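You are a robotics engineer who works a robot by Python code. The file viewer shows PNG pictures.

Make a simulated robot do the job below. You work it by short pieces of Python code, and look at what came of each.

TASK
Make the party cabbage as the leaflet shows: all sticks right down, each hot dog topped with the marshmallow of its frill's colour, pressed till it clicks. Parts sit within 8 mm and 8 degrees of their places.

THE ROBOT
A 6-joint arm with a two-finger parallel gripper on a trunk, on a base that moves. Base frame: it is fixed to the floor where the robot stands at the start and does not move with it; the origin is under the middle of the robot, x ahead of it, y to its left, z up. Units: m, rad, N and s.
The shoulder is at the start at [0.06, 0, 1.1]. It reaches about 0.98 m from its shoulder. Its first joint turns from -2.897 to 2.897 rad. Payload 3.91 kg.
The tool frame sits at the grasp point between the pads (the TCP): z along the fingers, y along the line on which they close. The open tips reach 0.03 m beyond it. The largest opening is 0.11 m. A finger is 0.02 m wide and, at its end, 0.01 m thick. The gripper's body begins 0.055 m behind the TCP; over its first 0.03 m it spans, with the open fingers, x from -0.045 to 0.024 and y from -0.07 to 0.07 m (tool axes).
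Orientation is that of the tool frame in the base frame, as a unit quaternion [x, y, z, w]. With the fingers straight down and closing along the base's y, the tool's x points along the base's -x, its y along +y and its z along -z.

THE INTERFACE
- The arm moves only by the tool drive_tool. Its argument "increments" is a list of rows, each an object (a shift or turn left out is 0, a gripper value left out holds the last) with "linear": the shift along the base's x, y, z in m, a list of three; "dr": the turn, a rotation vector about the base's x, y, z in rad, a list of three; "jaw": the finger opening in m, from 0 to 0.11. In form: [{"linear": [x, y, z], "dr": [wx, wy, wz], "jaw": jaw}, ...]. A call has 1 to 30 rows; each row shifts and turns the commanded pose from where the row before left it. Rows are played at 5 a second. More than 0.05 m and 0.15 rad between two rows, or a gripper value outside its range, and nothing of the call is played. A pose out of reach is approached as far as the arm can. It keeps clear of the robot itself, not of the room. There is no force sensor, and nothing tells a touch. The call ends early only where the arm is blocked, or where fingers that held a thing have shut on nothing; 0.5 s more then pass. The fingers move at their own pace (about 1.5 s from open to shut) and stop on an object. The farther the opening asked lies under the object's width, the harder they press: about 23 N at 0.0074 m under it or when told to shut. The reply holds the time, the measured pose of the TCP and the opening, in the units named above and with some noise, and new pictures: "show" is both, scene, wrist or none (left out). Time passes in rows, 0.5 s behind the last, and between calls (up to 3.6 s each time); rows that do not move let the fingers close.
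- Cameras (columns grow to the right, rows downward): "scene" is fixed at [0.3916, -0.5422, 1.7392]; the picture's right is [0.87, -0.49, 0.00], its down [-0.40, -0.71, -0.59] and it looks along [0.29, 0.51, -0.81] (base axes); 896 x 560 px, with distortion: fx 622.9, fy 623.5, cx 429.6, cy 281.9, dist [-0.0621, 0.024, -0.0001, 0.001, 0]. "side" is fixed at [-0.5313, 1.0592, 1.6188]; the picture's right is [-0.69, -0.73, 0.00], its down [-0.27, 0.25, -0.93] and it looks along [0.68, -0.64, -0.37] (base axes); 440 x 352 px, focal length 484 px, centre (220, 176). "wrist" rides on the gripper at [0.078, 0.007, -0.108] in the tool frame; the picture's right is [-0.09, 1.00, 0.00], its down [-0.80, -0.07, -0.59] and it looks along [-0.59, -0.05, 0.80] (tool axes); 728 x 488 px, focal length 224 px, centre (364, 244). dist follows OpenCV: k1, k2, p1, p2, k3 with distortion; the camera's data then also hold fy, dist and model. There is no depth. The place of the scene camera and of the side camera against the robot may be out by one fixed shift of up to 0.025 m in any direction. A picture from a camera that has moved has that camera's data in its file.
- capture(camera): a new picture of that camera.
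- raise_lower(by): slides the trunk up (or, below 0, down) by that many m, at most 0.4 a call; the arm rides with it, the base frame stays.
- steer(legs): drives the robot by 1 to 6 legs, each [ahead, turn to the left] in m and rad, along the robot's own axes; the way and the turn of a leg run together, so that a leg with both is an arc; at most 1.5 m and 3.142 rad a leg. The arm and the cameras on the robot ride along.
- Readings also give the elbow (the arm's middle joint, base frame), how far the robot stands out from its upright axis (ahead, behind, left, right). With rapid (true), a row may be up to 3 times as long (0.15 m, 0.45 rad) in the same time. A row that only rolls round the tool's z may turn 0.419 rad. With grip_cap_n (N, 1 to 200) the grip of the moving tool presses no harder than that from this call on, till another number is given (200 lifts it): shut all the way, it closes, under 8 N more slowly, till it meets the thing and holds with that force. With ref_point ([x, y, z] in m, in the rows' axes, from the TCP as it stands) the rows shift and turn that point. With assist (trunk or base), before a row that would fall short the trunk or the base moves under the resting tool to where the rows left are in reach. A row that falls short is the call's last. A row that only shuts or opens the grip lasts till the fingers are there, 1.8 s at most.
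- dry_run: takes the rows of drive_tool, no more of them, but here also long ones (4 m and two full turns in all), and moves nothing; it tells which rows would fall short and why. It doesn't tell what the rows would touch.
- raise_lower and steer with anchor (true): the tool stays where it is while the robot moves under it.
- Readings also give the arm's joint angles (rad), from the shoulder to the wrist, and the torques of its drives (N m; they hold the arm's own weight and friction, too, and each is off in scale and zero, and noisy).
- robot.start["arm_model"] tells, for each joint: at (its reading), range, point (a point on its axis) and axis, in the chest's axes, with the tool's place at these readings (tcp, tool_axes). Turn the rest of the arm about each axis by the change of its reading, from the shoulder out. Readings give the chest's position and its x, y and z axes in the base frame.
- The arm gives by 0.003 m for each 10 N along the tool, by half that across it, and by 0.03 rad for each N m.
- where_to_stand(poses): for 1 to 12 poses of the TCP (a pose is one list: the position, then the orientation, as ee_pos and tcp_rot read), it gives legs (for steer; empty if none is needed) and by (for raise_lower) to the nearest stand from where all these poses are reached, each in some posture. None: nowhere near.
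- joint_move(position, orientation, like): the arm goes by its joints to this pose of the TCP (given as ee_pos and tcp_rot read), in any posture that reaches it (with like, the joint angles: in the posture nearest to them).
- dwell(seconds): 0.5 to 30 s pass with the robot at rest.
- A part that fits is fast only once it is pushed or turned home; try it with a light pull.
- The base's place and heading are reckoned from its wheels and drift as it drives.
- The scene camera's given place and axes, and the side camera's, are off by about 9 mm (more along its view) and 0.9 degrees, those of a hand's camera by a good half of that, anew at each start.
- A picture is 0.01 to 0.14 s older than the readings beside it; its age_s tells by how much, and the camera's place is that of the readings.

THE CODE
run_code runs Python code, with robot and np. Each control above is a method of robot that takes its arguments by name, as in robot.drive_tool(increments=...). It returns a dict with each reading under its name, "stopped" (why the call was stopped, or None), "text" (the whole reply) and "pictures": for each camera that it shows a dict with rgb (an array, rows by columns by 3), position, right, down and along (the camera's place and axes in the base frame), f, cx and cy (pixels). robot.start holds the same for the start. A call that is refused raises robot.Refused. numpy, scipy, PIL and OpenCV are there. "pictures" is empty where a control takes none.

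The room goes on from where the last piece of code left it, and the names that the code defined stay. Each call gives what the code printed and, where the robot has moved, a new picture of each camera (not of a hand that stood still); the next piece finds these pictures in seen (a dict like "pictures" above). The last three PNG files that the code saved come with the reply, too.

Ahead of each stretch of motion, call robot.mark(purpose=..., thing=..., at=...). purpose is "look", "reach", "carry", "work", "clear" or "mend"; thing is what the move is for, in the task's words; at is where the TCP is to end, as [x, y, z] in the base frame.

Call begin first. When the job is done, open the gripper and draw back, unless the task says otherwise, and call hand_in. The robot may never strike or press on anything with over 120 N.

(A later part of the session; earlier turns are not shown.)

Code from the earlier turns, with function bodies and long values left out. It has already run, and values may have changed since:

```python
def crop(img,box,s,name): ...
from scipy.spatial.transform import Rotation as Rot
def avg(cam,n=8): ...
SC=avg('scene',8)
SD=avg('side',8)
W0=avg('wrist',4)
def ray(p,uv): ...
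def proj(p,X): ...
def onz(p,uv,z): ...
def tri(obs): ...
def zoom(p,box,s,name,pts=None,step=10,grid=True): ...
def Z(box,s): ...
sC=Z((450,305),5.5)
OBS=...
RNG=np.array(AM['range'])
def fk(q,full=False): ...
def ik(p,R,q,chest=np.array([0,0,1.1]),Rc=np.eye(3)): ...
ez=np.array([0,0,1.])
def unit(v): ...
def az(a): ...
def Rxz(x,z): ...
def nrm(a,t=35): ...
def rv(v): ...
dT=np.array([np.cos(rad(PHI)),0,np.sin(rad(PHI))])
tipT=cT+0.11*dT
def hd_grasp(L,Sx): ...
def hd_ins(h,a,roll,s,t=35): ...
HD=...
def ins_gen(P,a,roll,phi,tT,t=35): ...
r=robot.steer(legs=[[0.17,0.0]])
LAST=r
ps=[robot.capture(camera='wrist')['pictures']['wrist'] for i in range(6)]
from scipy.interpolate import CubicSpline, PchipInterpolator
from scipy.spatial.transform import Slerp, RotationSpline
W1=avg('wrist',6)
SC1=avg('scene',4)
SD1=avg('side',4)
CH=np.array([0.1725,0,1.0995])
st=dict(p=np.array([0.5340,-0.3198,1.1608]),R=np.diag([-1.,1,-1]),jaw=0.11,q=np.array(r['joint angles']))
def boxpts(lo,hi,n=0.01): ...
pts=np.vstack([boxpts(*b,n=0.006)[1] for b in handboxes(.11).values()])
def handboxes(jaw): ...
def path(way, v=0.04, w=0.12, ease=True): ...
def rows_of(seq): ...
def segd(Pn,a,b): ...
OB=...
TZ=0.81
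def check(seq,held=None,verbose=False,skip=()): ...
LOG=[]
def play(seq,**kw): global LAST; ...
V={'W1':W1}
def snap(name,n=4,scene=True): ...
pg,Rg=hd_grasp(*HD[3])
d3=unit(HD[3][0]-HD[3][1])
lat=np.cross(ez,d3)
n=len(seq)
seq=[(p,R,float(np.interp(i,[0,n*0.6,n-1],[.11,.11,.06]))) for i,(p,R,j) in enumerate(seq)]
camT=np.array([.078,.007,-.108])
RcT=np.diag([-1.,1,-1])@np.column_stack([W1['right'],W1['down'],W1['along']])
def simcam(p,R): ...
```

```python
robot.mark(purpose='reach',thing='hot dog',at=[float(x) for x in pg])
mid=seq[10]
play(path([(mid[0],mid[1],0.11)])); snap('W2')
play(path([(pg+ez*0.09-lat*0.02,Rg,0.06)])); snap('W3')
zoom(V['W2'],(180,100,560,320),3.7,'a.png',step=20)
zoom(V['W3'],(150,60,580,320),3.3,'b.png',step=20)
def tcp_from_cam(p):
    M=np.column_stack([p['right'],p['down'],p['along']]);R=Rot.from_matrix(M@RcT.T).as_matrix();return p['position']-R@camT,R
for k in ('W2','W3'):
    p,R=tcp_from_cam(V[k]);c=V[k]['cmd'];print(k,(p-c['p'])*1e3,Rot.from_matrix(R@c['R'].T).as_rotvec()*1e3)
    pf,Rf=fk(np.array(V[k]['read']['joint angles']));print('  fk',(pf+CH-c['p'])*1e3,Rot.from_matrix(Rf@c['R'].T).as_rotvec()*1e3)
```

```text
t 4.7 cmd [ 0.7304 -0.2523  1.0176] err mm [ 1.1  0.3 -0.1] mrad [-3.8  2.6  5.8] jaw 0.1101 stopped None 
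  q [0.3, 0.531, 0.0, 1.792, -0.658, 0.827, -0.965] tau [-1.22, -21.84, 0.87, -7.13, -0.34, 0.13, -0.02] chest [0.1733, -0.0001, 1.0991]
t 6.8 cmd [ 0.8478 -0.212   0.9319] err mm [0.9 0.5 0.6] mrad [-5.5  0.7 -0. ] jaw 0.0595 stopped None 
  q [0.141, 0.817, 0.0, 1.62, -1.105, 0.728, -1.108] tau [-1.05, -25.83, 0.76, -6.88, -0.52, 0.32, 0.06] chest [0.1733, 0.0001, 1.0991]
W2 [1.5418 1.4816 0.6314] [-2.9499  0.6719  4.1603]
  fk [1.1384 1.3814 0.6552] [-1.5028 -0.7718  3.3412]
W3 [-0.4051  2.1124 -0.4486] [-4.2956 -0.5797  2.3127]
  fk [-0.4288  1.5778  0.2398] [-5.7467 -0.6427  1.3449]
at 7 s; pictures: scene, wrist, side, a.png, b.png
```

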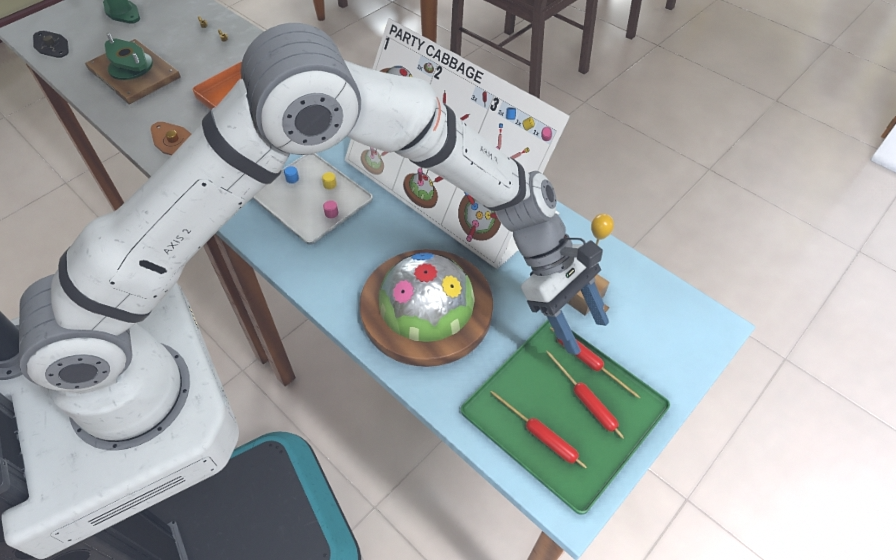

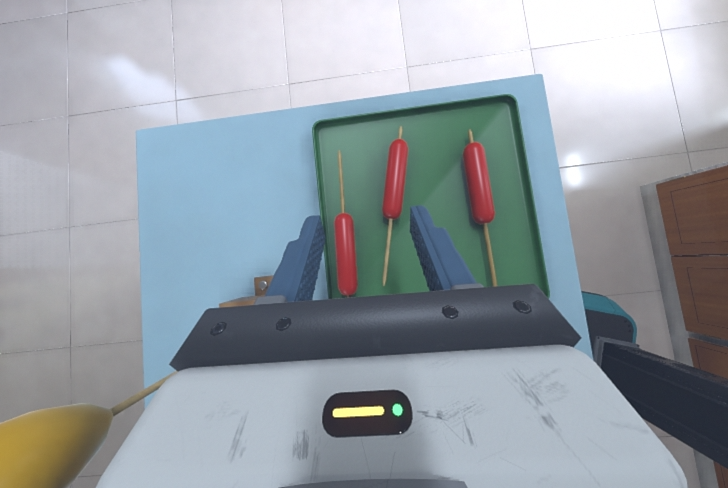

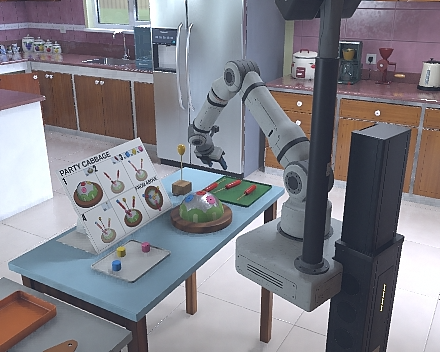

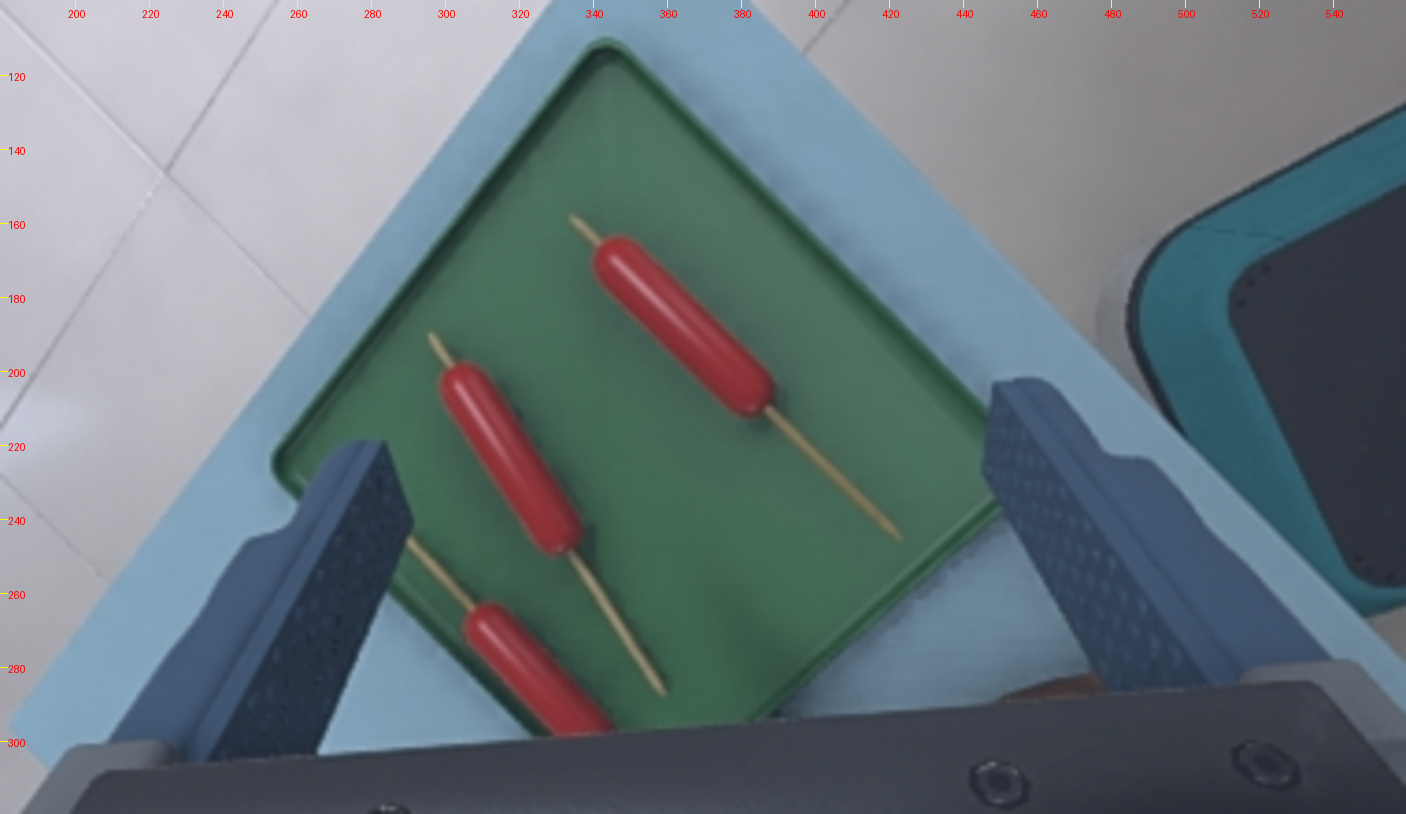

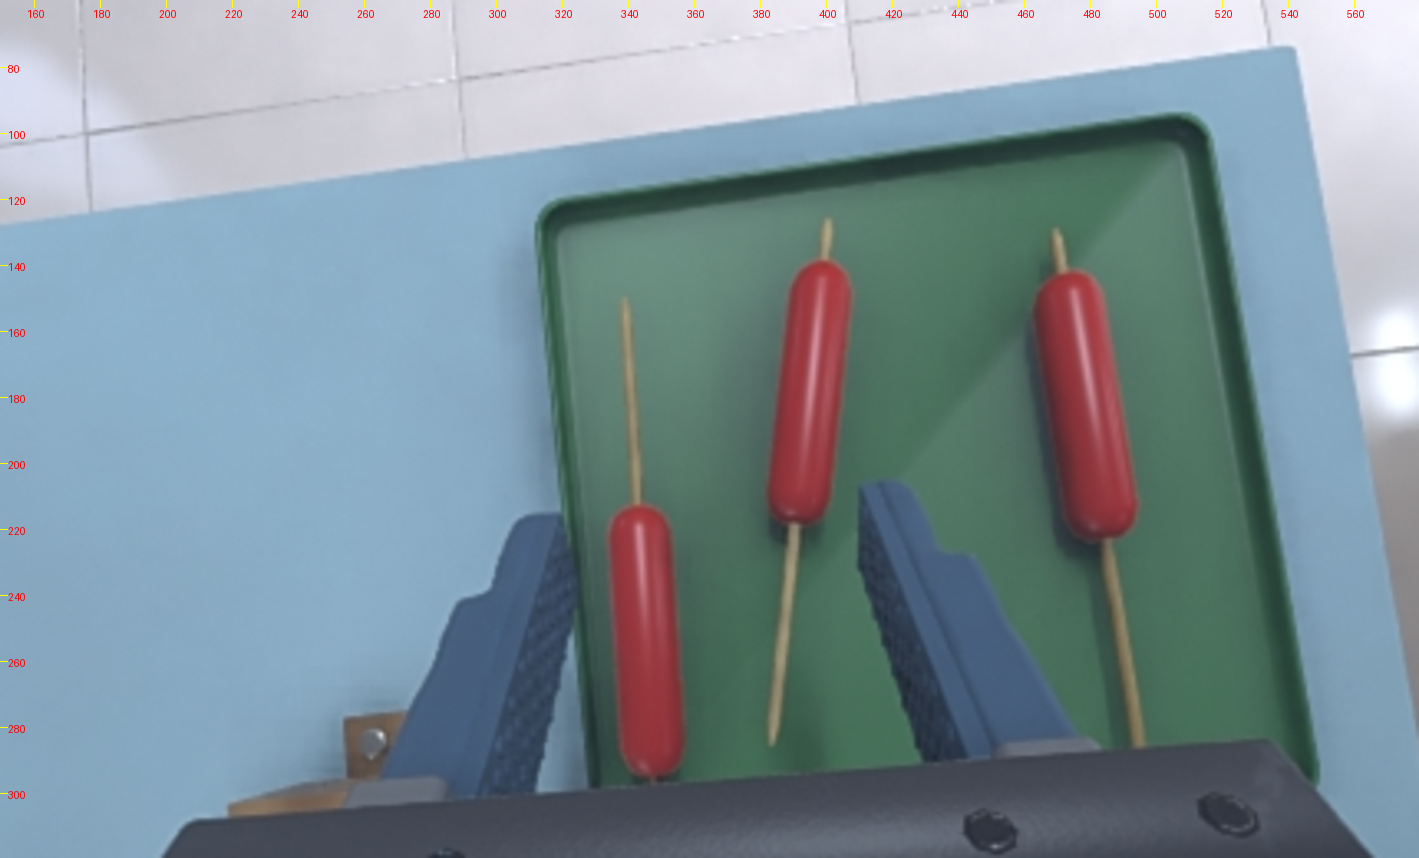

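```python
from scipy.optimize import least_squares
V['W0']=W0;V['SC']=SC;V['SD']=SD
w1=Z((300,120),4.5);w2=Z((180,100),3.7);w3=Z((150,60),3.3)
def add(view,f,**k):
    for n,xy in k.items(): OBS.setdefault(n,{})[view]=f(*xy) if f else np.array(xy,float)
add('SC',sC,h1a=(428,637),h1b=(695,852),h2a=(693,436),h2b=(910,683),h2S=(956,737),h3a=(836,348),h3b=(595,157),h3S=(549,122))
add('W1',w1,pink=(1089,348),red=(1087,461),yellow=(958,507),h1L=(565,416),h1S=(234,533),h2L=(578,597),h2S=(266,639),h3L=(337,714),h3S=(633,635),tabNR=(41,406),h1a=(422,466),h2a=(447,615),h3a=(455,685))
add('W2',w2,h1S=(570,215),h1L=(903,541),h2S=(429,333),h2L=(665,695),h1a=(766,408),h1b=(599,244),h2a=(571,551),h2b=(450,366),h3a=(473,609),tabFR=(9,724))
add('W3',w3,h1S=(1056,229),h2S=(828,217),h2L=(772,746),h3L=(625,297),h1a=(1107,540),h1b=(1062,271),h2a=(794,525),h2b=(825,261),h3a=(637,504),h3b=(653,777),tabNR=(1295,46))
add('W3',None,tabFR=(136.3,130.3))
TOBS=[('W2',w2(385,441),(.01,-.055,.03)),('W2',w2(414,522),(-.01,-.055,.03)),('W2',w2(992,381),(.01,.055,.03)),('W2',w2(981,467),(-.01,.055,.03)),
('W3',w3(560,513),(.01,-.02975,.03)),('W3',w3(578,600),(-.01,-.02975,.03)),('W3',w3(859,484),(.01,.02975,.03)),('W3',w3(858,570),(-.01,.02975,.03))]
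def mkcam(p,pos,M):
    c={k:p[k] for k in ('f','cx','cy','fy','dist','rgb') if k in p}; c.update(position=pos,right=M[:,0],down=M[:,1],along=M[:,2]); return c
def fproj(p,X):
    X=np.asarray(X,float)-p['position'];z=X@p['along'];x=X@p['right']/z;y=X@p['down']/z
    if 'dist' in p:
        k1,k2,p1,p2,_=p['dist'];r2=x*x+y*y;g=1+k1*r2+k2*r2*r2;x,y=x*g+2*p1*x*y+p2*(r2+2*x*x),y*g+p1*(r2+2*y*y)+2*p2*x*y
    return np.stack([p['cx']+p['f']*x,p['cy']+p.get('fy',p['f'])*y],-1)
def tcp_est(k):
    p,R=tcp_from_cam(V[k])
    if k=='W0': return p,R
    rd=V[k]['read'];pf,Rf=fk(np.array(rd['joint angles']))
    ch=np.array(rd['chest position'])
    return (p+np.array(rd['ee_pos']))/2,Rot.from_matrix([R,Rot.from_quat(rd['tcp_rot']).as_matrix()]).mean().as_matrix()
HOBS={}  # points that ride with the tool: name -> list of (camera,wrist view,uv)
PTS={};HP={}
def BA(show=True,thr=1.0):
    global CAM,HE,TCP,FING
    names=[n for n,o in OBS.items() if len(o)>1]; hn=list(HOBS)
    wv=sorted({v for n in names for v in OBS[n] if v[0]=='W'}|{o[1] for n in hn for o in HOBS[n]})
    base={k:tcp_est(k) for k in wv}
    X0=[PTS[n] if n in PTS else tri([(V[c],uv) for c,uv in OBS[n].items()])[0] for n in names]+[HP.get(n,tipT) for n in hn]
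    x0=np.r_[np.zeros(22+6*len(wv)),np.ravel(X0)]
    def un(x):
        he=(camT+x[0:3],rv(x[3:6])@RcT);cams={};T={}
        for i,k in enumerate(('SC','SD')):
            p=V[k];cams[k]=mkcam(p,p['position']+x[6+6*i:9+6*i],rv(x[9+6*i:12+6*i])@np.column_stack([p['right'],p['down'],p['along']]))
        for i,k in enumerate(wv):
            d=x[22+6*i:28+6*i];p=base[k][0]+d[:3];R=rv(d[3:])@base[k][1];T[k]=(p,R);cams[k]=mkcam(V[k],p+R@he[0],R@he[1]);cams[k]['cx']+=x[20];cams[k]['cy']+=x[21]
        return he,cams,T,x[22+6*len(wv):].reshape(-1,3)
    def f(x,det=False):
        he,cams,T,X=un(x);r=[];D=[]
        for n,Xi in zip(names,X):
            for c,uv in OBS[n].items():
                e=fproj(cams[c],Xi)-uv;s=0.3 if n in('red','pink','blue','yellow') else (0.8 if n[-1] in 'ab' else 0.5);r.append(e/s);D.append((n,c,e))
        for n,Xi in zip(hn,X[len(names):]):
            for c,k,uv in HOBS[n]:
                e=fproj(cams[k if c=='W' else c],T[k][0]+T[k][1]@Xi)-uv;r.append(e/.5);D.append((n,c+k,e))
        for k,uv,Xt in TOBS:
            Xt=np.array([Xt[0]+np.sign(Xt[0])*x[18],Xt[1],Xt[2]+x[19]]);e=fproj(cams[k],T[k][0]+T[k][1]@Xt)-uv;r.append(e/.7);D.append(('fing',k,e))
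        r+=[x[0:3]/.004,x[3:6]/.007,x[6:9]/.015,x[9:12]/.012,x[12:15]/.015,x[15:18]/.012,x[18:20]/.0015,(x[20:22]+.5)/.3]
        for i,k in enumerate(wv):
            d=x[22+6*i:28+6*i];r.append(d/(np.array([.004,.004,.001,.002,.002,.006]) if k=='W0' else np.r_[[.0006]*3,[.0015]*3]))
        return D if det else np.concatenate(r)
    s=least_squares(f,x0,loss='soft_l1',f_scale=2,x_scale='jac')
    HE,CAM,TCP,X=un(s.x);FING=s.x[18:22];PTS.update(zip(names,X));HP.update(zip(hn,X[len(names):]))
    sd=np.sqrt(np.diag(np.linalg.inv(s.jac.T@s.jac)))
    D=f(s.x,True);print('rms',np.sqrt(np.mean([e@e/2 for _,_,e in D])).round(2),'he',(s.x[:6]*1e3).round(1),'+-',(sd[:6]*1e3).round(1),'\nsc',(s.x[6:12]*1e3).round(1),'sd',(s.x[12:18]*1e3).round(1),'fing',s.x[18:22])
    print([(n,c,e.round(1).tolist()) for n,c,e in D if np.abs(e).max()>thr])
    sdp=sd[22+6*len(wv):].reshape(-1,3)
    for n,Xi,q in zip(names+hn,X,sdp):
        if show is True or n in show: print(n,Xi,(q*1e3).round(1))
    print({k:(s.x[22+6*i:28+6*i]*1e3).round(1).tolist() for i,k in list(enumerate(wv))[-5:]})
BA()
zoom(V['W3'],(290,110,420,305),6,'a.png')
```

```text
rms 0.39 he [  1.8  -1.8   4.9 -10.    2.4  10.1] +- [0.5 0.5 1.5 2.9 2.4 3. ] 
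sc [ 21.4   9.7 -34.5   4.    0.8  -2.2] sd [  2.2  -6.4 -14.   -1.3  -0.9   3.9] fing [-0.0003 -0.0004 -0.5006 -0.4252]
[('h1b', 'SC', [1.0, 0.2]), ('fing', 'W2', [-0.1, 1.0]), ('fing', 'W2', [0.1, 2.3]), ('fing', 'W3', [1.0, -2.8]), ('fing', 'W3', [-0.9, -1.0])]
red [ 0.7013 -0.0018  0.9055] [1.3 1.6 2.3]
pink [ 0.6559 -0.0085  0.8917] [1.3 1.6 2.4]
blue [0.7186 0.0402 0.8905] [1.5 1.7 2.5]
yellow [ 0.7293 -0.0386  0.8919] [1.9 2.3 3.5]
tabNL [0.4012 0.4883 0.7901] [3.2 4.3 4.2]
tabNR [ 0.6854 -0.4614  0.7957] [1.1 1.4 2. ]
tabFR [ 1.1834 -0.315   0.7935] [3.4 1.8 2.6]
mB [0.618  0.4124 0.8234] [2.7 3.6 3.6]
mY [0.6787 0.3581 0.8241] [2.6 3.2 3.4]
mP [0.6487 0.2838 0.8246] [2.3 2.9 3.3]
h1L [ 0.7087 -0.1963  0.8145] [0.9 1.  2.3]
h1S [ 0.7646 -0.37    0.8128] [0.8 1.1 1.8]
h2L [ 0.8283 -0.1793  0.8128] [0.8 1.  2.1]
h3L [ 0.9065 -0.3228  0.8134] [1.2 1.2 2.1]
ball [ 0.9493 -0.1138  0.9898] [2.  1.8 2.5]
bhole [ 0.9547 -0.1122  0.8386] [2.1 1.7 2.9]
lfBL [0.7351 0.4093 0.8013] [2.9 3.4 3.6]
h1a [ 0.7319 -0.2666  0.813 ] [0.8 1.  2.2]
h1b [ 0.7599 -0.3542  0.8138] [1.  1.2 2.2]
h2a [ 0.8339 -0.2535  0.8127] [1.  1.1 2.6]
h2b [ 0.8395 -0.3449  0.8153] [1.1 1.3 2.3]
h2S [ 0.8416 -0.3623  0.8124] [0.9 1.2 1.9]
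h3a [ 0.8879 -0.2511  0.8137] [1.4 1.1 2.9]
h3b [ 0.8657 -0.1614  0.8114] [1.4 1.5 4.4]
h3S [ 0.8591 -0.1463  0.8152] [3.3 2.3 5.4]
{'W0': [1.8, -0.6, 0.6, 0.3, -0.5, -3.1], 'W1': [-0.2, 0.1, -0.1, -0.1, 0.4, 1.0], 'W2': [-0.0, 0.0, -0.1, 0.2, -0.1, -1.1], 'W3': [0.1, -0.1, 0.0, 0.0, -0.1, 0.5]}
at 7 s; pictures: a.png
```

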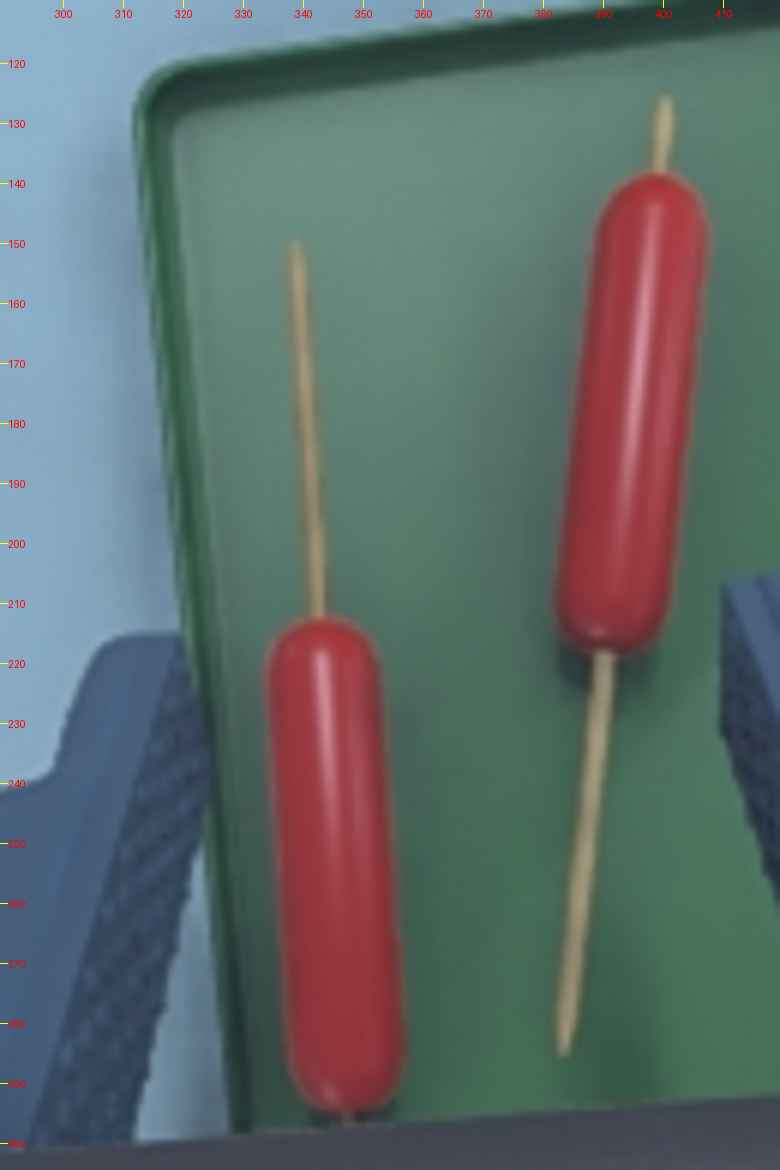

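```python
V['sW1']=SC1;V['dW1']=SD1
def corners(j): return np.array([(sx*.01,sy*(j/2+t),.03) for sx in(1,-1) for sy in(1,-1) for t in (0,0.01)])
for k,nm in zip(('W1','W2','W3'),'abc'):
    p,R=TCP[k];uv=fproj(CAM['SC'],p+corners(V[k]['read']['gripper_width'])@R.T);c=uv.mean(0).astype(int)
    if k=='W1': c=np.array([465,465])
    box=(c[0]-55,c[1]-50,c[0]+55,c[1]+40);print(k,box,uv.round(1).tolist())
    zoom(V['s'+k],box,9,nm+'.png',pts=uv)
w=Z((290,110),6)
for nm,q,z in [('rim outer',(180,620),.806),('rim inner top',(193,620),.806),('floor edge',(205,620),.801),('saus L',(272,800),.813),('saus R',(390,800),.813)]:
    X=onz(CAM['W3'],w(*q),z);print(nm,X,(X-PTS['h3a'])@lat)
```

```text
W1 (np.int64(410), np.int64(415), np.int64(520), np.int64(505)) [[397.1, 386.2], [392.5, 378.5], [452.2, 479.1], [457.7, 488.3], [414.3, 377.5], [409.7, 370.0], [470.5, 468.7], [476.1, 477.8]]
W2 (np.int64(488), np.int64(314), np.int64(598), np.int64(404)) [[502.1, 375.9], [494.5, 377.2], [587.3, 361.3], [595.1, 359.9], [500.3, 366.7], [492.8, 368.0], [583.6, 352.3], [591.2, 351.0]]
W3 (np.int64(533), np.int64(286), np.int64(643), np.int64(376)) [[581.3, 349.4], [577.1, 353.6], [605.4, 324.9], [609.4, 321.0], [571.4, 347.4], [567.2, 351.6], [595.4, 323.5], [599.3, 319.5]]
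rim outer [ 0.9162 -0.2473  0.806 ] 0.028353109145215667
rim inner top [ 0.9137 -0.2477  0.806 ] 0.025794461760516744
floor edge [ 0.9127 -0.2489  0.801 ] 0.024532524500063227
saus L [ 0.8903 -0.2157  0.813 ] 0.011603072327195676
saus R [ 0.8684 -0.2197  0.813 ] -0.01052754058020881
at 7 s; pictures: a.png, b.png, c.png
```

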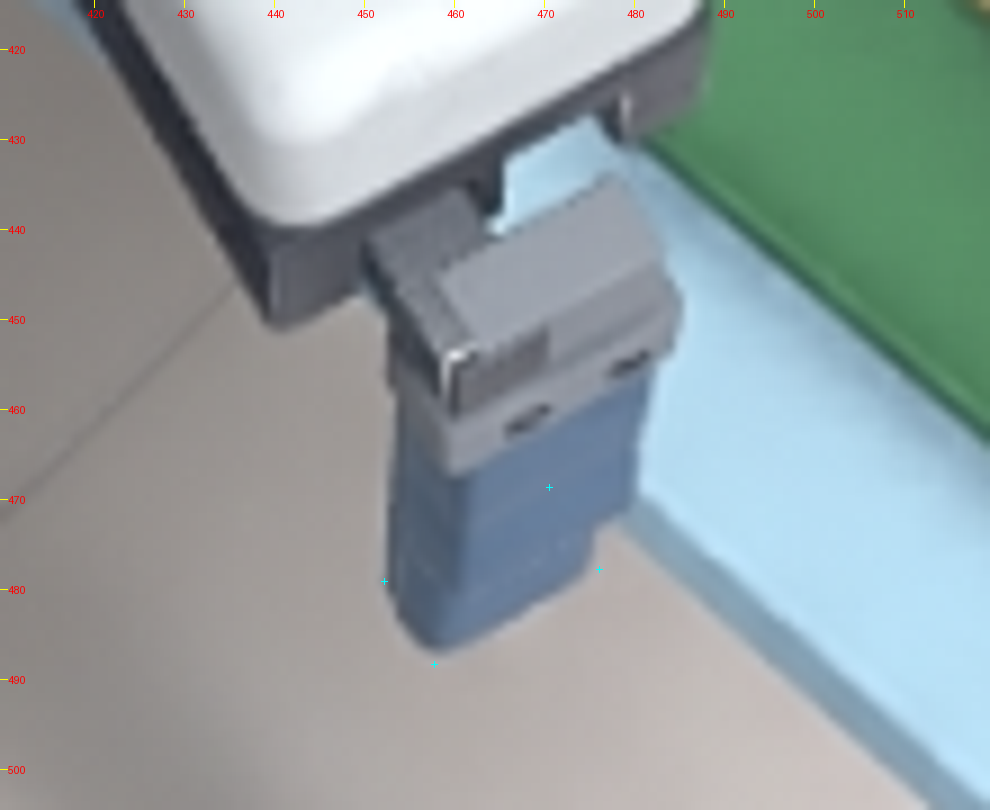

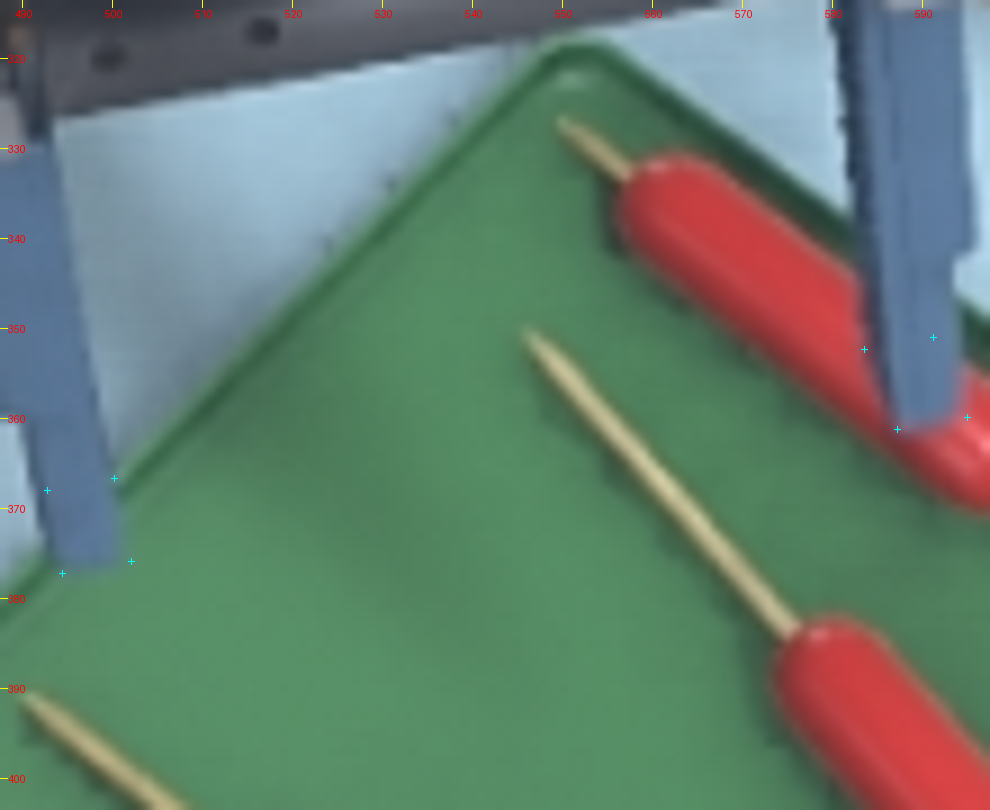

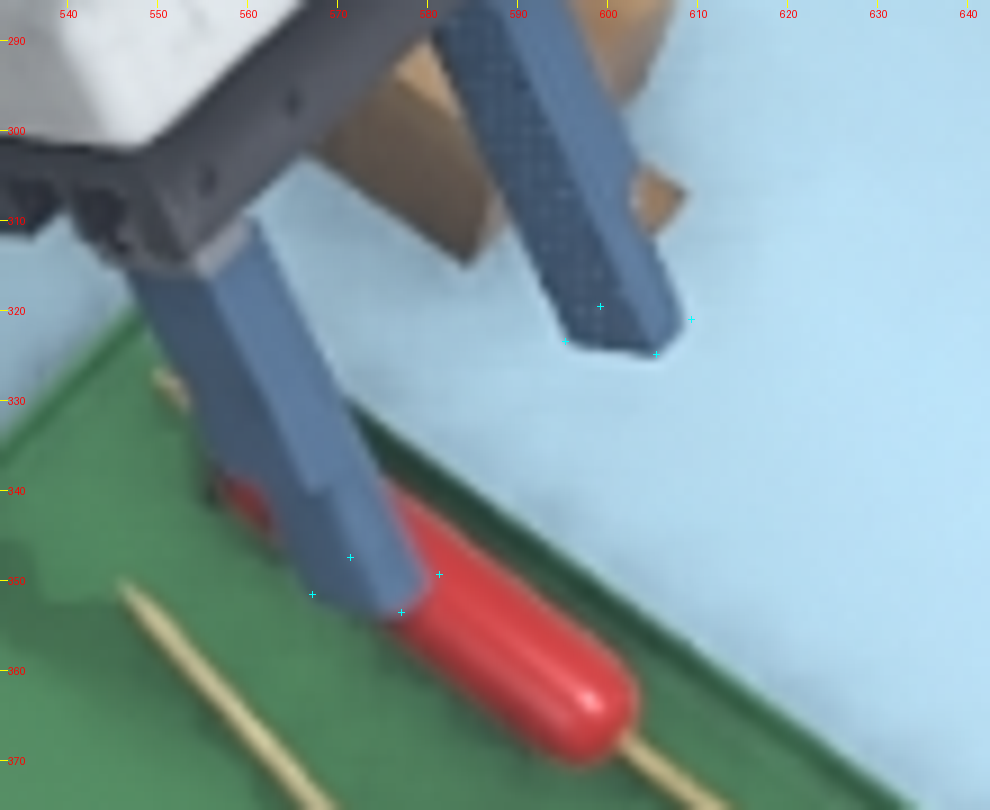

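```python
SOBS=[('W2',(497.1,376.8),(.01,.06,.03)),('W2',(590.2,360.8),(.01,-.06,.03)),('W3',(605.3,325.3),(.01,-.02975,.03)),('W3',(595.6,323.8),(-.01,-.02975,.03)),('W3',(578.7,352.0),(.01,.035,.03)),('W1',(466.5,483.0),(0,-.0645,.03))]
LEVEL=[['h1L','h1S','h2L','h2S','h3L','h3S'],['tabNL','tabNR','tabFR'],['pink','blue','yellow'],['mB','mY','mP']]
def BA(show=True,thr=1.0):
    global CAM,HE,TCP,FING
    names=[n for n,o in OBS.items() if len(o)>1]; hn=list(HOBS)
    wv=sorted({v for n in names for v in OBS[n] if v[0]=='W'}|{o[1] for n in hn for o in HOBS[n]},key=lambda s:int(s[1:]))
    base={k:tcp_est(k) for k in wv}
    X0=[PTS[n] if n in PTS else tri([(V[c],uv) for c,uv in OBS[n].items()])[0] for n in names]+[HP.get(n,tipT) for n in hn]
    x0=np.r_[np.zeros(22+6*len(wv)),np.ravel(X0)]
    def un(x):
        he=(camT+x[0:3],rv(x[3:6])@RcT);cams={};T={}
        for i,k in enumerate(('SC','SD')):
            p=V[k];cams[k]=mkcam(p,p['position']+x[6+6*i:9+6*i],rv(x[9+6*i:12+6*i])@np.column_stack([p['right'],p['down'],p['along']]))
        dd=x[22:22+6*len(wv)].reshape(-1,6);RR=rv(dd[:,3:])
        for i,k in enumerate(wv):
            p=base[k][0]+dd[i,:3];R=RR[i]@base[k][1];T[k]=(p,R);cams[k]=mkcam(V[k],p+R@he[0],R@he[1]);cams[k]['cx']+=x[20];cams[k]['cy']+=x[21]
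        return he,cams,T,x[22+6*len(wv):].reshape(-1,3)
    def f(x,det=False):
        he,cams,T,X=un(x);r=[];D=[]
        for n,Xi in zip(names,X):
            for c,uv in OBS[n].items():
                e=fproj(cams[c],Xi)-uv;s=0.3 if n in('red','pink','blue','yellow') else (0.8 if n[-1] in 'ab' else 0.5);r.append(e/s);D.append((n,c,e))
        for n,Xi in zip(hn,X[len(names):]):
            for c,k,uv in HOBS[n]:
                e=fproj(cams[k if c=='W' else c],T[k][0]+T[k][1]@Xi)-uv;r.append(e/.5);D.append((n,c+k,e))
        for L,sc_ in ((TOBS,0),(SOBS,1)):
          for k,uv,Xt in L:
            Xt=np.array([Xt[0]+np.sign(Xt[0])*x[18],Xt[1],Xt[2]+x[19]]);e=fproj(cams['SC' if sc_ else k],T[k][0]+T[k][1]@Xt)-uv;r.append(e/(.7 if Xt[0]>=0 else 1.5));D.append(('fing%d'%sc_,k,e))
        for g in LEVEL:
            z=np.array([X[names.index(n),2] for n in g]);r.append((z-z.mean())/.0004)
        r+=[x[0:3]/.004,x[3:6]/.007,x[6:9]/.015,x[9:12]/.012,x[12:15]/.015,x[15:18]/.012,x[18:20]/.001,(x[20:22]+.5)/.3]
        for i,k in enumerate(wv):
            d=x[22+6*i:28+6*i];r.append(d/(np.array([.004,.004,.001,.002,.002,.006]) if k=='W0' else np.r_[[.0006]*3,[.0015]*3]))
        return D if det else np.concatenate(r)
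    s=least_squares(f,x0,loss='soft_l1',f_scale=2,x_scale='jac',ftol=1e-5,max_nfev=25)
    HE,CAM,TCP,X=un(s.x);FING=s.x[18:22];PTS.update(zip(names,X));HP.update(zip(hn,X[len(names):]))
    sd=np.sqrt(np.diag(np.linalg.inv(s.jac.T@s.jac)))
    D=f(s.x,True);print('rms',np.sqrt(np.mean([e@e/2 for _,_,e in D])).round(2),'he',(s.x[:6]*1e3).round(1),'+-',(sd[:6]*1e3).round(1),'\nsc',(s.x[6:12]*1e3).round(1),'sd',(s.x[12:18]*1e3).round(1),'fing',s.x[18:22])
    print([(n,c,e.round(1).tolist()) for n,c,e in D if np.abs(e).max()>thr])
    sdp=sd[22+6*len(wv):].reshape(-1,3)
    for n,Xi,q in zip(names+hn,X,sdp):
        if show is True or n in show: print(n,Xi,(q*1e3).round(1))
    print({k:(s.x[22+6*i:28+6*i]*1e3).round(1).tolist() for i,k in list(enumerate(wv))[-4:]})
BA(['h3L','h3a','h3b','h2L','h2S','tabNR','red','ball'])
TZ=0.797
sh=np.array([.008,-.003,-.011])
OB={k:(np.array(a)+sh,np.array(b)+sh,r_) for k,(a,b,r_) in OB.items()}
zh=PTS['h2L'][2]
L=onz(CAM['W3'],OBS['h3L']['W3'],zh);B=onz(CAM['W3'],OBS['h3b']['W3'],zh);print(L,B)
cT=np.array([0,0,0.027]);tipT=cT+0.11*dT
pg,Rg=hd_grasp(L,B);d3=unit(L-B);lat=np.cross(ez,d3);pg=pg-lat*0.004
seq=path([(pg+ez*0.026,Rg,0.032)],v=0.025);check(seq)
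play(seq);snap('W4')
zoom(V['W4'],(200,20,660,310),3.2,'a.png',step=20)
```

```text
rms 0.39 he [  2.3  -1.8   4.6 -11.5   1.6  12.1] +- [0.6 0.4 1.1 2.3 2.2 2.5] 
sc [ 23.3   8.8 -33.6   5.6   3.2  -3. ] sd [  8.7 -12.8 -13.4   2.3  -2.1   2.5] fing [-0.0002 -0.0002 -0.4853 -0.4207]
[('fing0', 'W2', [0.4, 1.3]), ('fing0', 'W2', [-0.2, 2.2]), ('fing0', 'W3', [1.3, -2.6]), ('fing0', 'W3', [-1.0, -1.0])]
red [ 0.7015 -0.0021  0.9072] [1.2 1.4 1.7]
tabNR [ 0.6848 -0.4613  0.7956] [1.  1.2 1.6]
h2L [ 0.8284 -0.1794  0.8137] [0.8 0.8 1.4]
h3L [ 0.9063 -0.323   0.8137] [1.  1.  1.4]
ball [ 0.949  -0.1147  0.9911] [1.9 1.6 2.3]
h2S [ 0.8411 -0.362   0.8136] [0.9 0.9 1.4]
h3a [ 0.8877 -0.2512  0.8146] [1.3 1.  2.6]
h3b [ 0.8658 -0.1616  0.8121] [1.3 1.4 4.2]
{'W0': [1.3, -0.0, 0.8, 0.9, -0.6, -3.6], 'W1': [-0.0, 0.1, -0.0, 0.4, 0.7, 1.2], 'W2': [-0.1, 0.2, -0.2, 0.2, -0.6, -1.1], 'W3': [0.0, -0.3, -0.0, 0.2, -0.3, 0.4]}
[ 0.906  -0.3229  0.8137] [ 0.8656 -0.1618  0.8137]
n 5 qend [ 0.12  0.99  0.    1.49 -1.13  0.73 -1.03] max dq [0.01 0.05 0.   0.04 0.01 0.   0.03]
{'balloon': (0.036, 'wrist', 4), 'bstick': (0.042, 'body', 4), 'block': (0.042, 'body', 4), 'table': (0.034, 'fR', 4)}
t 8.2 cmd [ 0.8712 -0.2003  0.8604] err mm [ 1.   0.2 -0.4] mrad [-1.3  0.3  0.2] jaw 0.032 stopped None 
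  q [0.119, 0.991, 0.0, 1.494, -1.127, 0.728, -1.028] tau [-0.92, -27.57, 0.63, -6.8, -0.46, 0.37, 0.01] chest [0.1735, -0.0001, 1.0991]
at 8 s; pictures: scene, wrist, side, a.png
```

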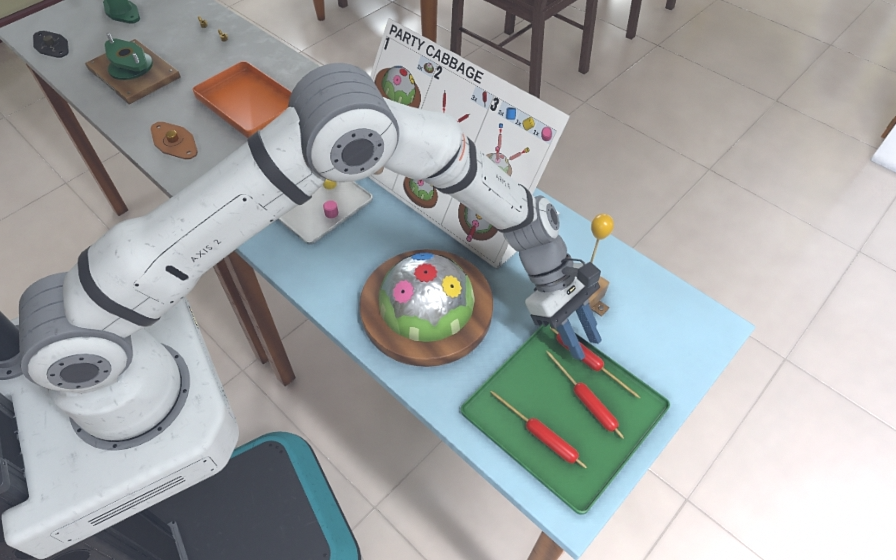

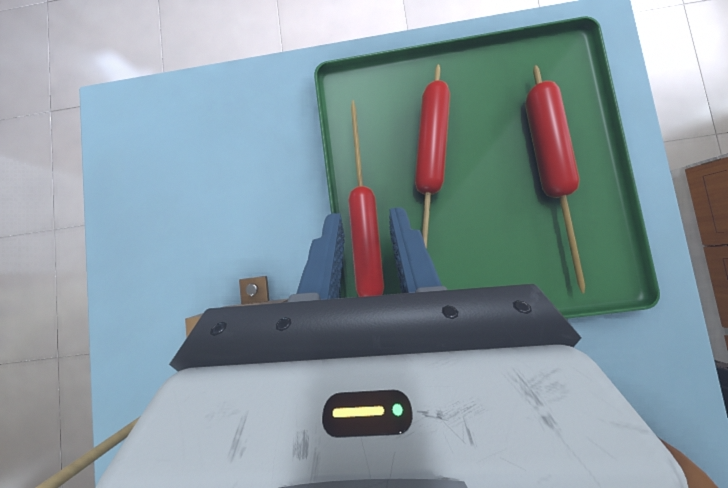

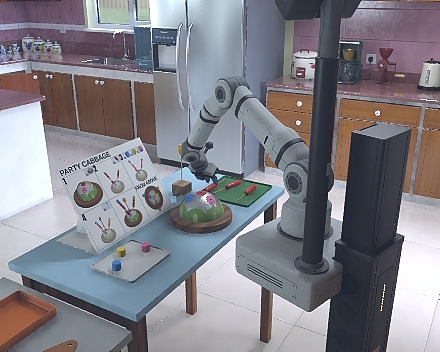

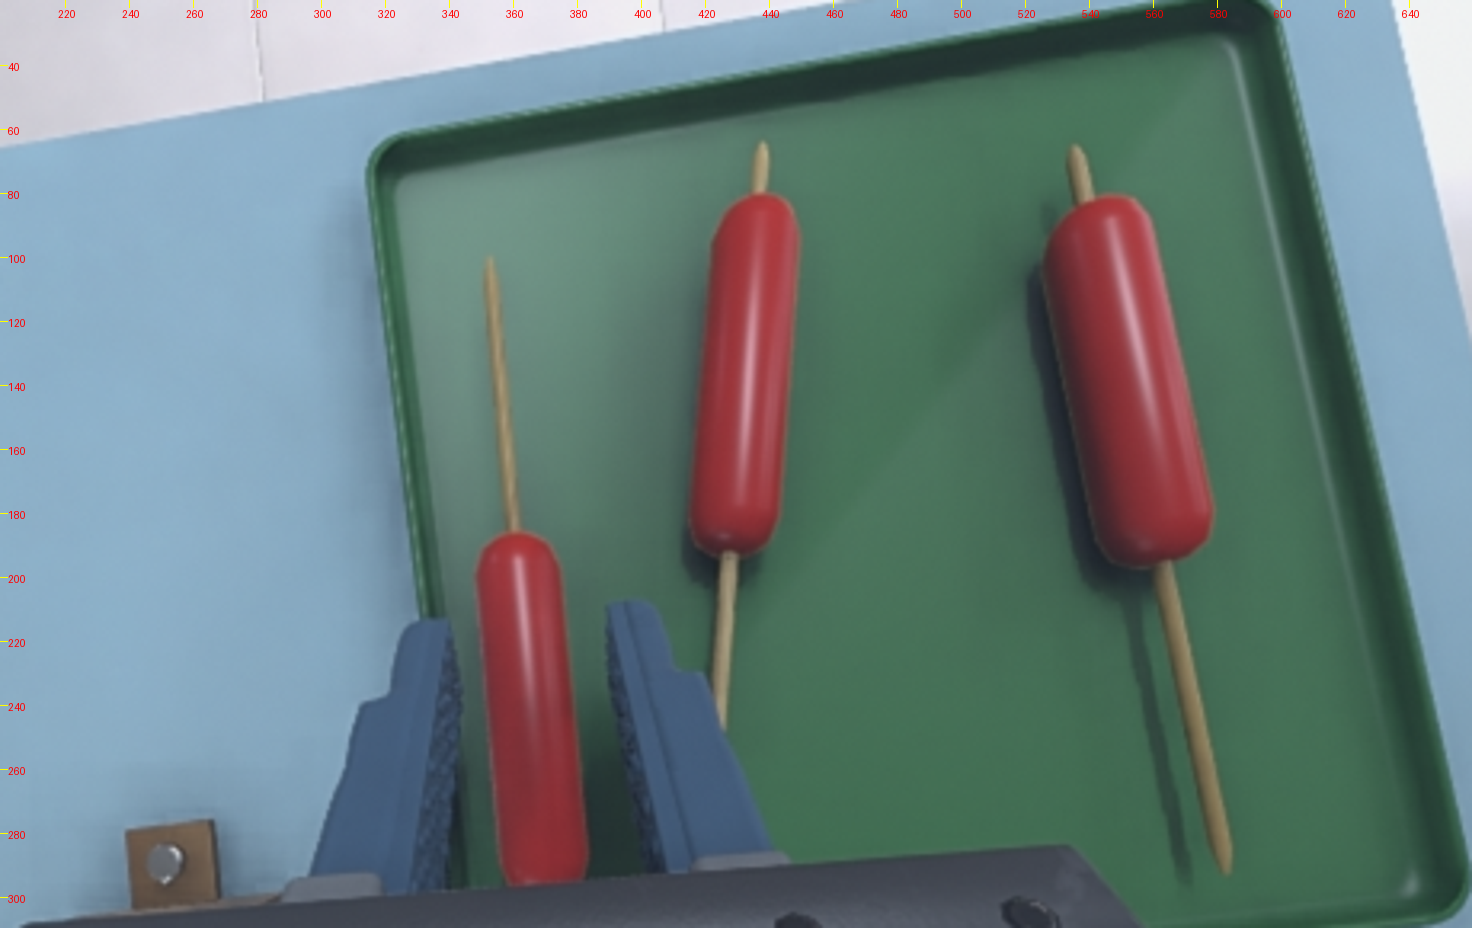

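```python
w4=Z((200,20),3.2)
add('W4',w4,h3L=(489,256),h3a=(514,532),h2S=(763,141),h2a=(729,552),h1S=(1074,144),h1L=(1229,875),h1a=(1162,563))
add('W4',None,tabFR=(79.3,87.8))
TOBS+=[('W4',w4(447,617),(.01,-.016,.03)),('W4',w4(607,603),(.01,.016,.03))]
BA(['h3L','h3a','h2L','h2S','h1L','h1S','tabNR','red','ball'])
zh=PTS['h2L'][2];p,R=TCP['W4']
for nm,q,z in [('rim inner top',(428,600),.808),('floor edge',(443,600),.803),('saus L',(492,740),zh),('saus R',(577,740),zh),('stick2',(720,715),zh),('tip',(489,256),zh)]:
    X=onz(CAM['W4'],w4(*q),z);print(nm,X,round((X-p)@lat,4),round((X-p)@d3,4))
print((PTS['h2L']-p)@lat,(PTS['h2L']-p)@d3, p-st['p'])
```

```text
rms 0.4 he [  2.2  -1.9   4.7 -11.7   1.8  11.5] +- [0.6 0.4 1.1 2.3 2.  2.4] 
sc [ 23.4   8.6 -33.5   5.6   3.4  -2.7] sd [  7.6 -11.8 -13.2   2.2  -1.9   2.7] fing [-0.0001 -0.0002 -0.4645 -0.4023]
[('fing0', 'W2', [0.4, 1.3]), ('fing0', 'W2', [-0.1, 2.3]), ('fing0', 'W3', [1.3, -2.5]), ('fing0', 'W4', [1.1, 0.5]), ('fing0', 'W4', [-1.0, 0.2])]
red [ 0.7015 -0.0018  0.9067] [1.2 1.3 1.6]
tabNR [ 0.6848 -0.4615  0.795 ] [1.  1.2 1.4]
h1L [ 0.7094 -0.1954  0.8131] [0.6 0.7 1.2]
h1S [ 0.7644 -0.3697  0.813 ] [0.7 0.8 1.2]
h2L [ 0.8284 -0.1792  0.8131] [0.7 0.8 1.3]
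h3L [ 0.9062 -0.3229  0.8131] [0.7 0.9 1.3]
ball [ 0.9492 -0.1144  0.9906] [1.8 1.5 2.2]
h2S [ 0.841 -0.362  0.813] [0.7 0.8 1.2]
h3a [ 0.8876 -0.2512  0.8145] [0.8 0.9 2. ]
{'W1': [-0.1, 0.0, -0.1, 0.4, 0.9, 1.2], 'W2': [-0.1, 0.3, -0.2, 0.3, -0.7, -1.1], 'W3': [0.0, -0.2, -0.3, 0.5, -0.6, 0.7], 'W4': [0.1, -0.1, 0.4, -0.3, 0.4, -0.3]}
rim inner top [ 0.9076 -0.2323  0.808 ] 0.0266 0.0399
floor edge [ 0.9048 -0.2339  0.803 ] 0.0235 0.0407
saus L [ 0.8846 -0.1989  0.8131] 0.0124 0.0019
saus R [ 0.8638 -0.2023  0.8131] -0.0086 0.0001
stick2 [ 0.8303 -0.2139  0.8131] -0.044 0.0032
tip [ 0.906  -0.3229  0.8131] 0.003 0.1273
-0.03727287167667989 -0.03088307234867796 [ 0.001   0.0003 -0.0004]
at 8 s; pictures: none, as the robot has not moved
```

```python
pg=pg-lat*0.002
seq=path([(pg+ez*0.013,Rg),(pg,Rg)],v=0.012)
seq+=[(pg,Rg,0.0)]
play(seq);snap('W5')
zoom(V['W5'],(280,40,480,310),4,'a.png',step=20)
zoom(V['sW5'],(530,290,670,420),7,'b.png')
```

```text
t 9.8 cmd [ 0.8692 -0.2008  0.8344] err mm [ 0.7 -1.8  0.2] mrad [-1.3  0.3  0.2] jaw 0.0203 stopped None 
  q [0.12, 1.037, 0.0, 1.485, -1.168, 0.712, -0.979] tau [-1.32, -27.79, 0.72, -6.65, -0.44, 0.47, 0.0] chest [0.1734, 0.0, 1.0991]
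at 10 s; pictures: scene, wrist, side, a.png, b.png
```

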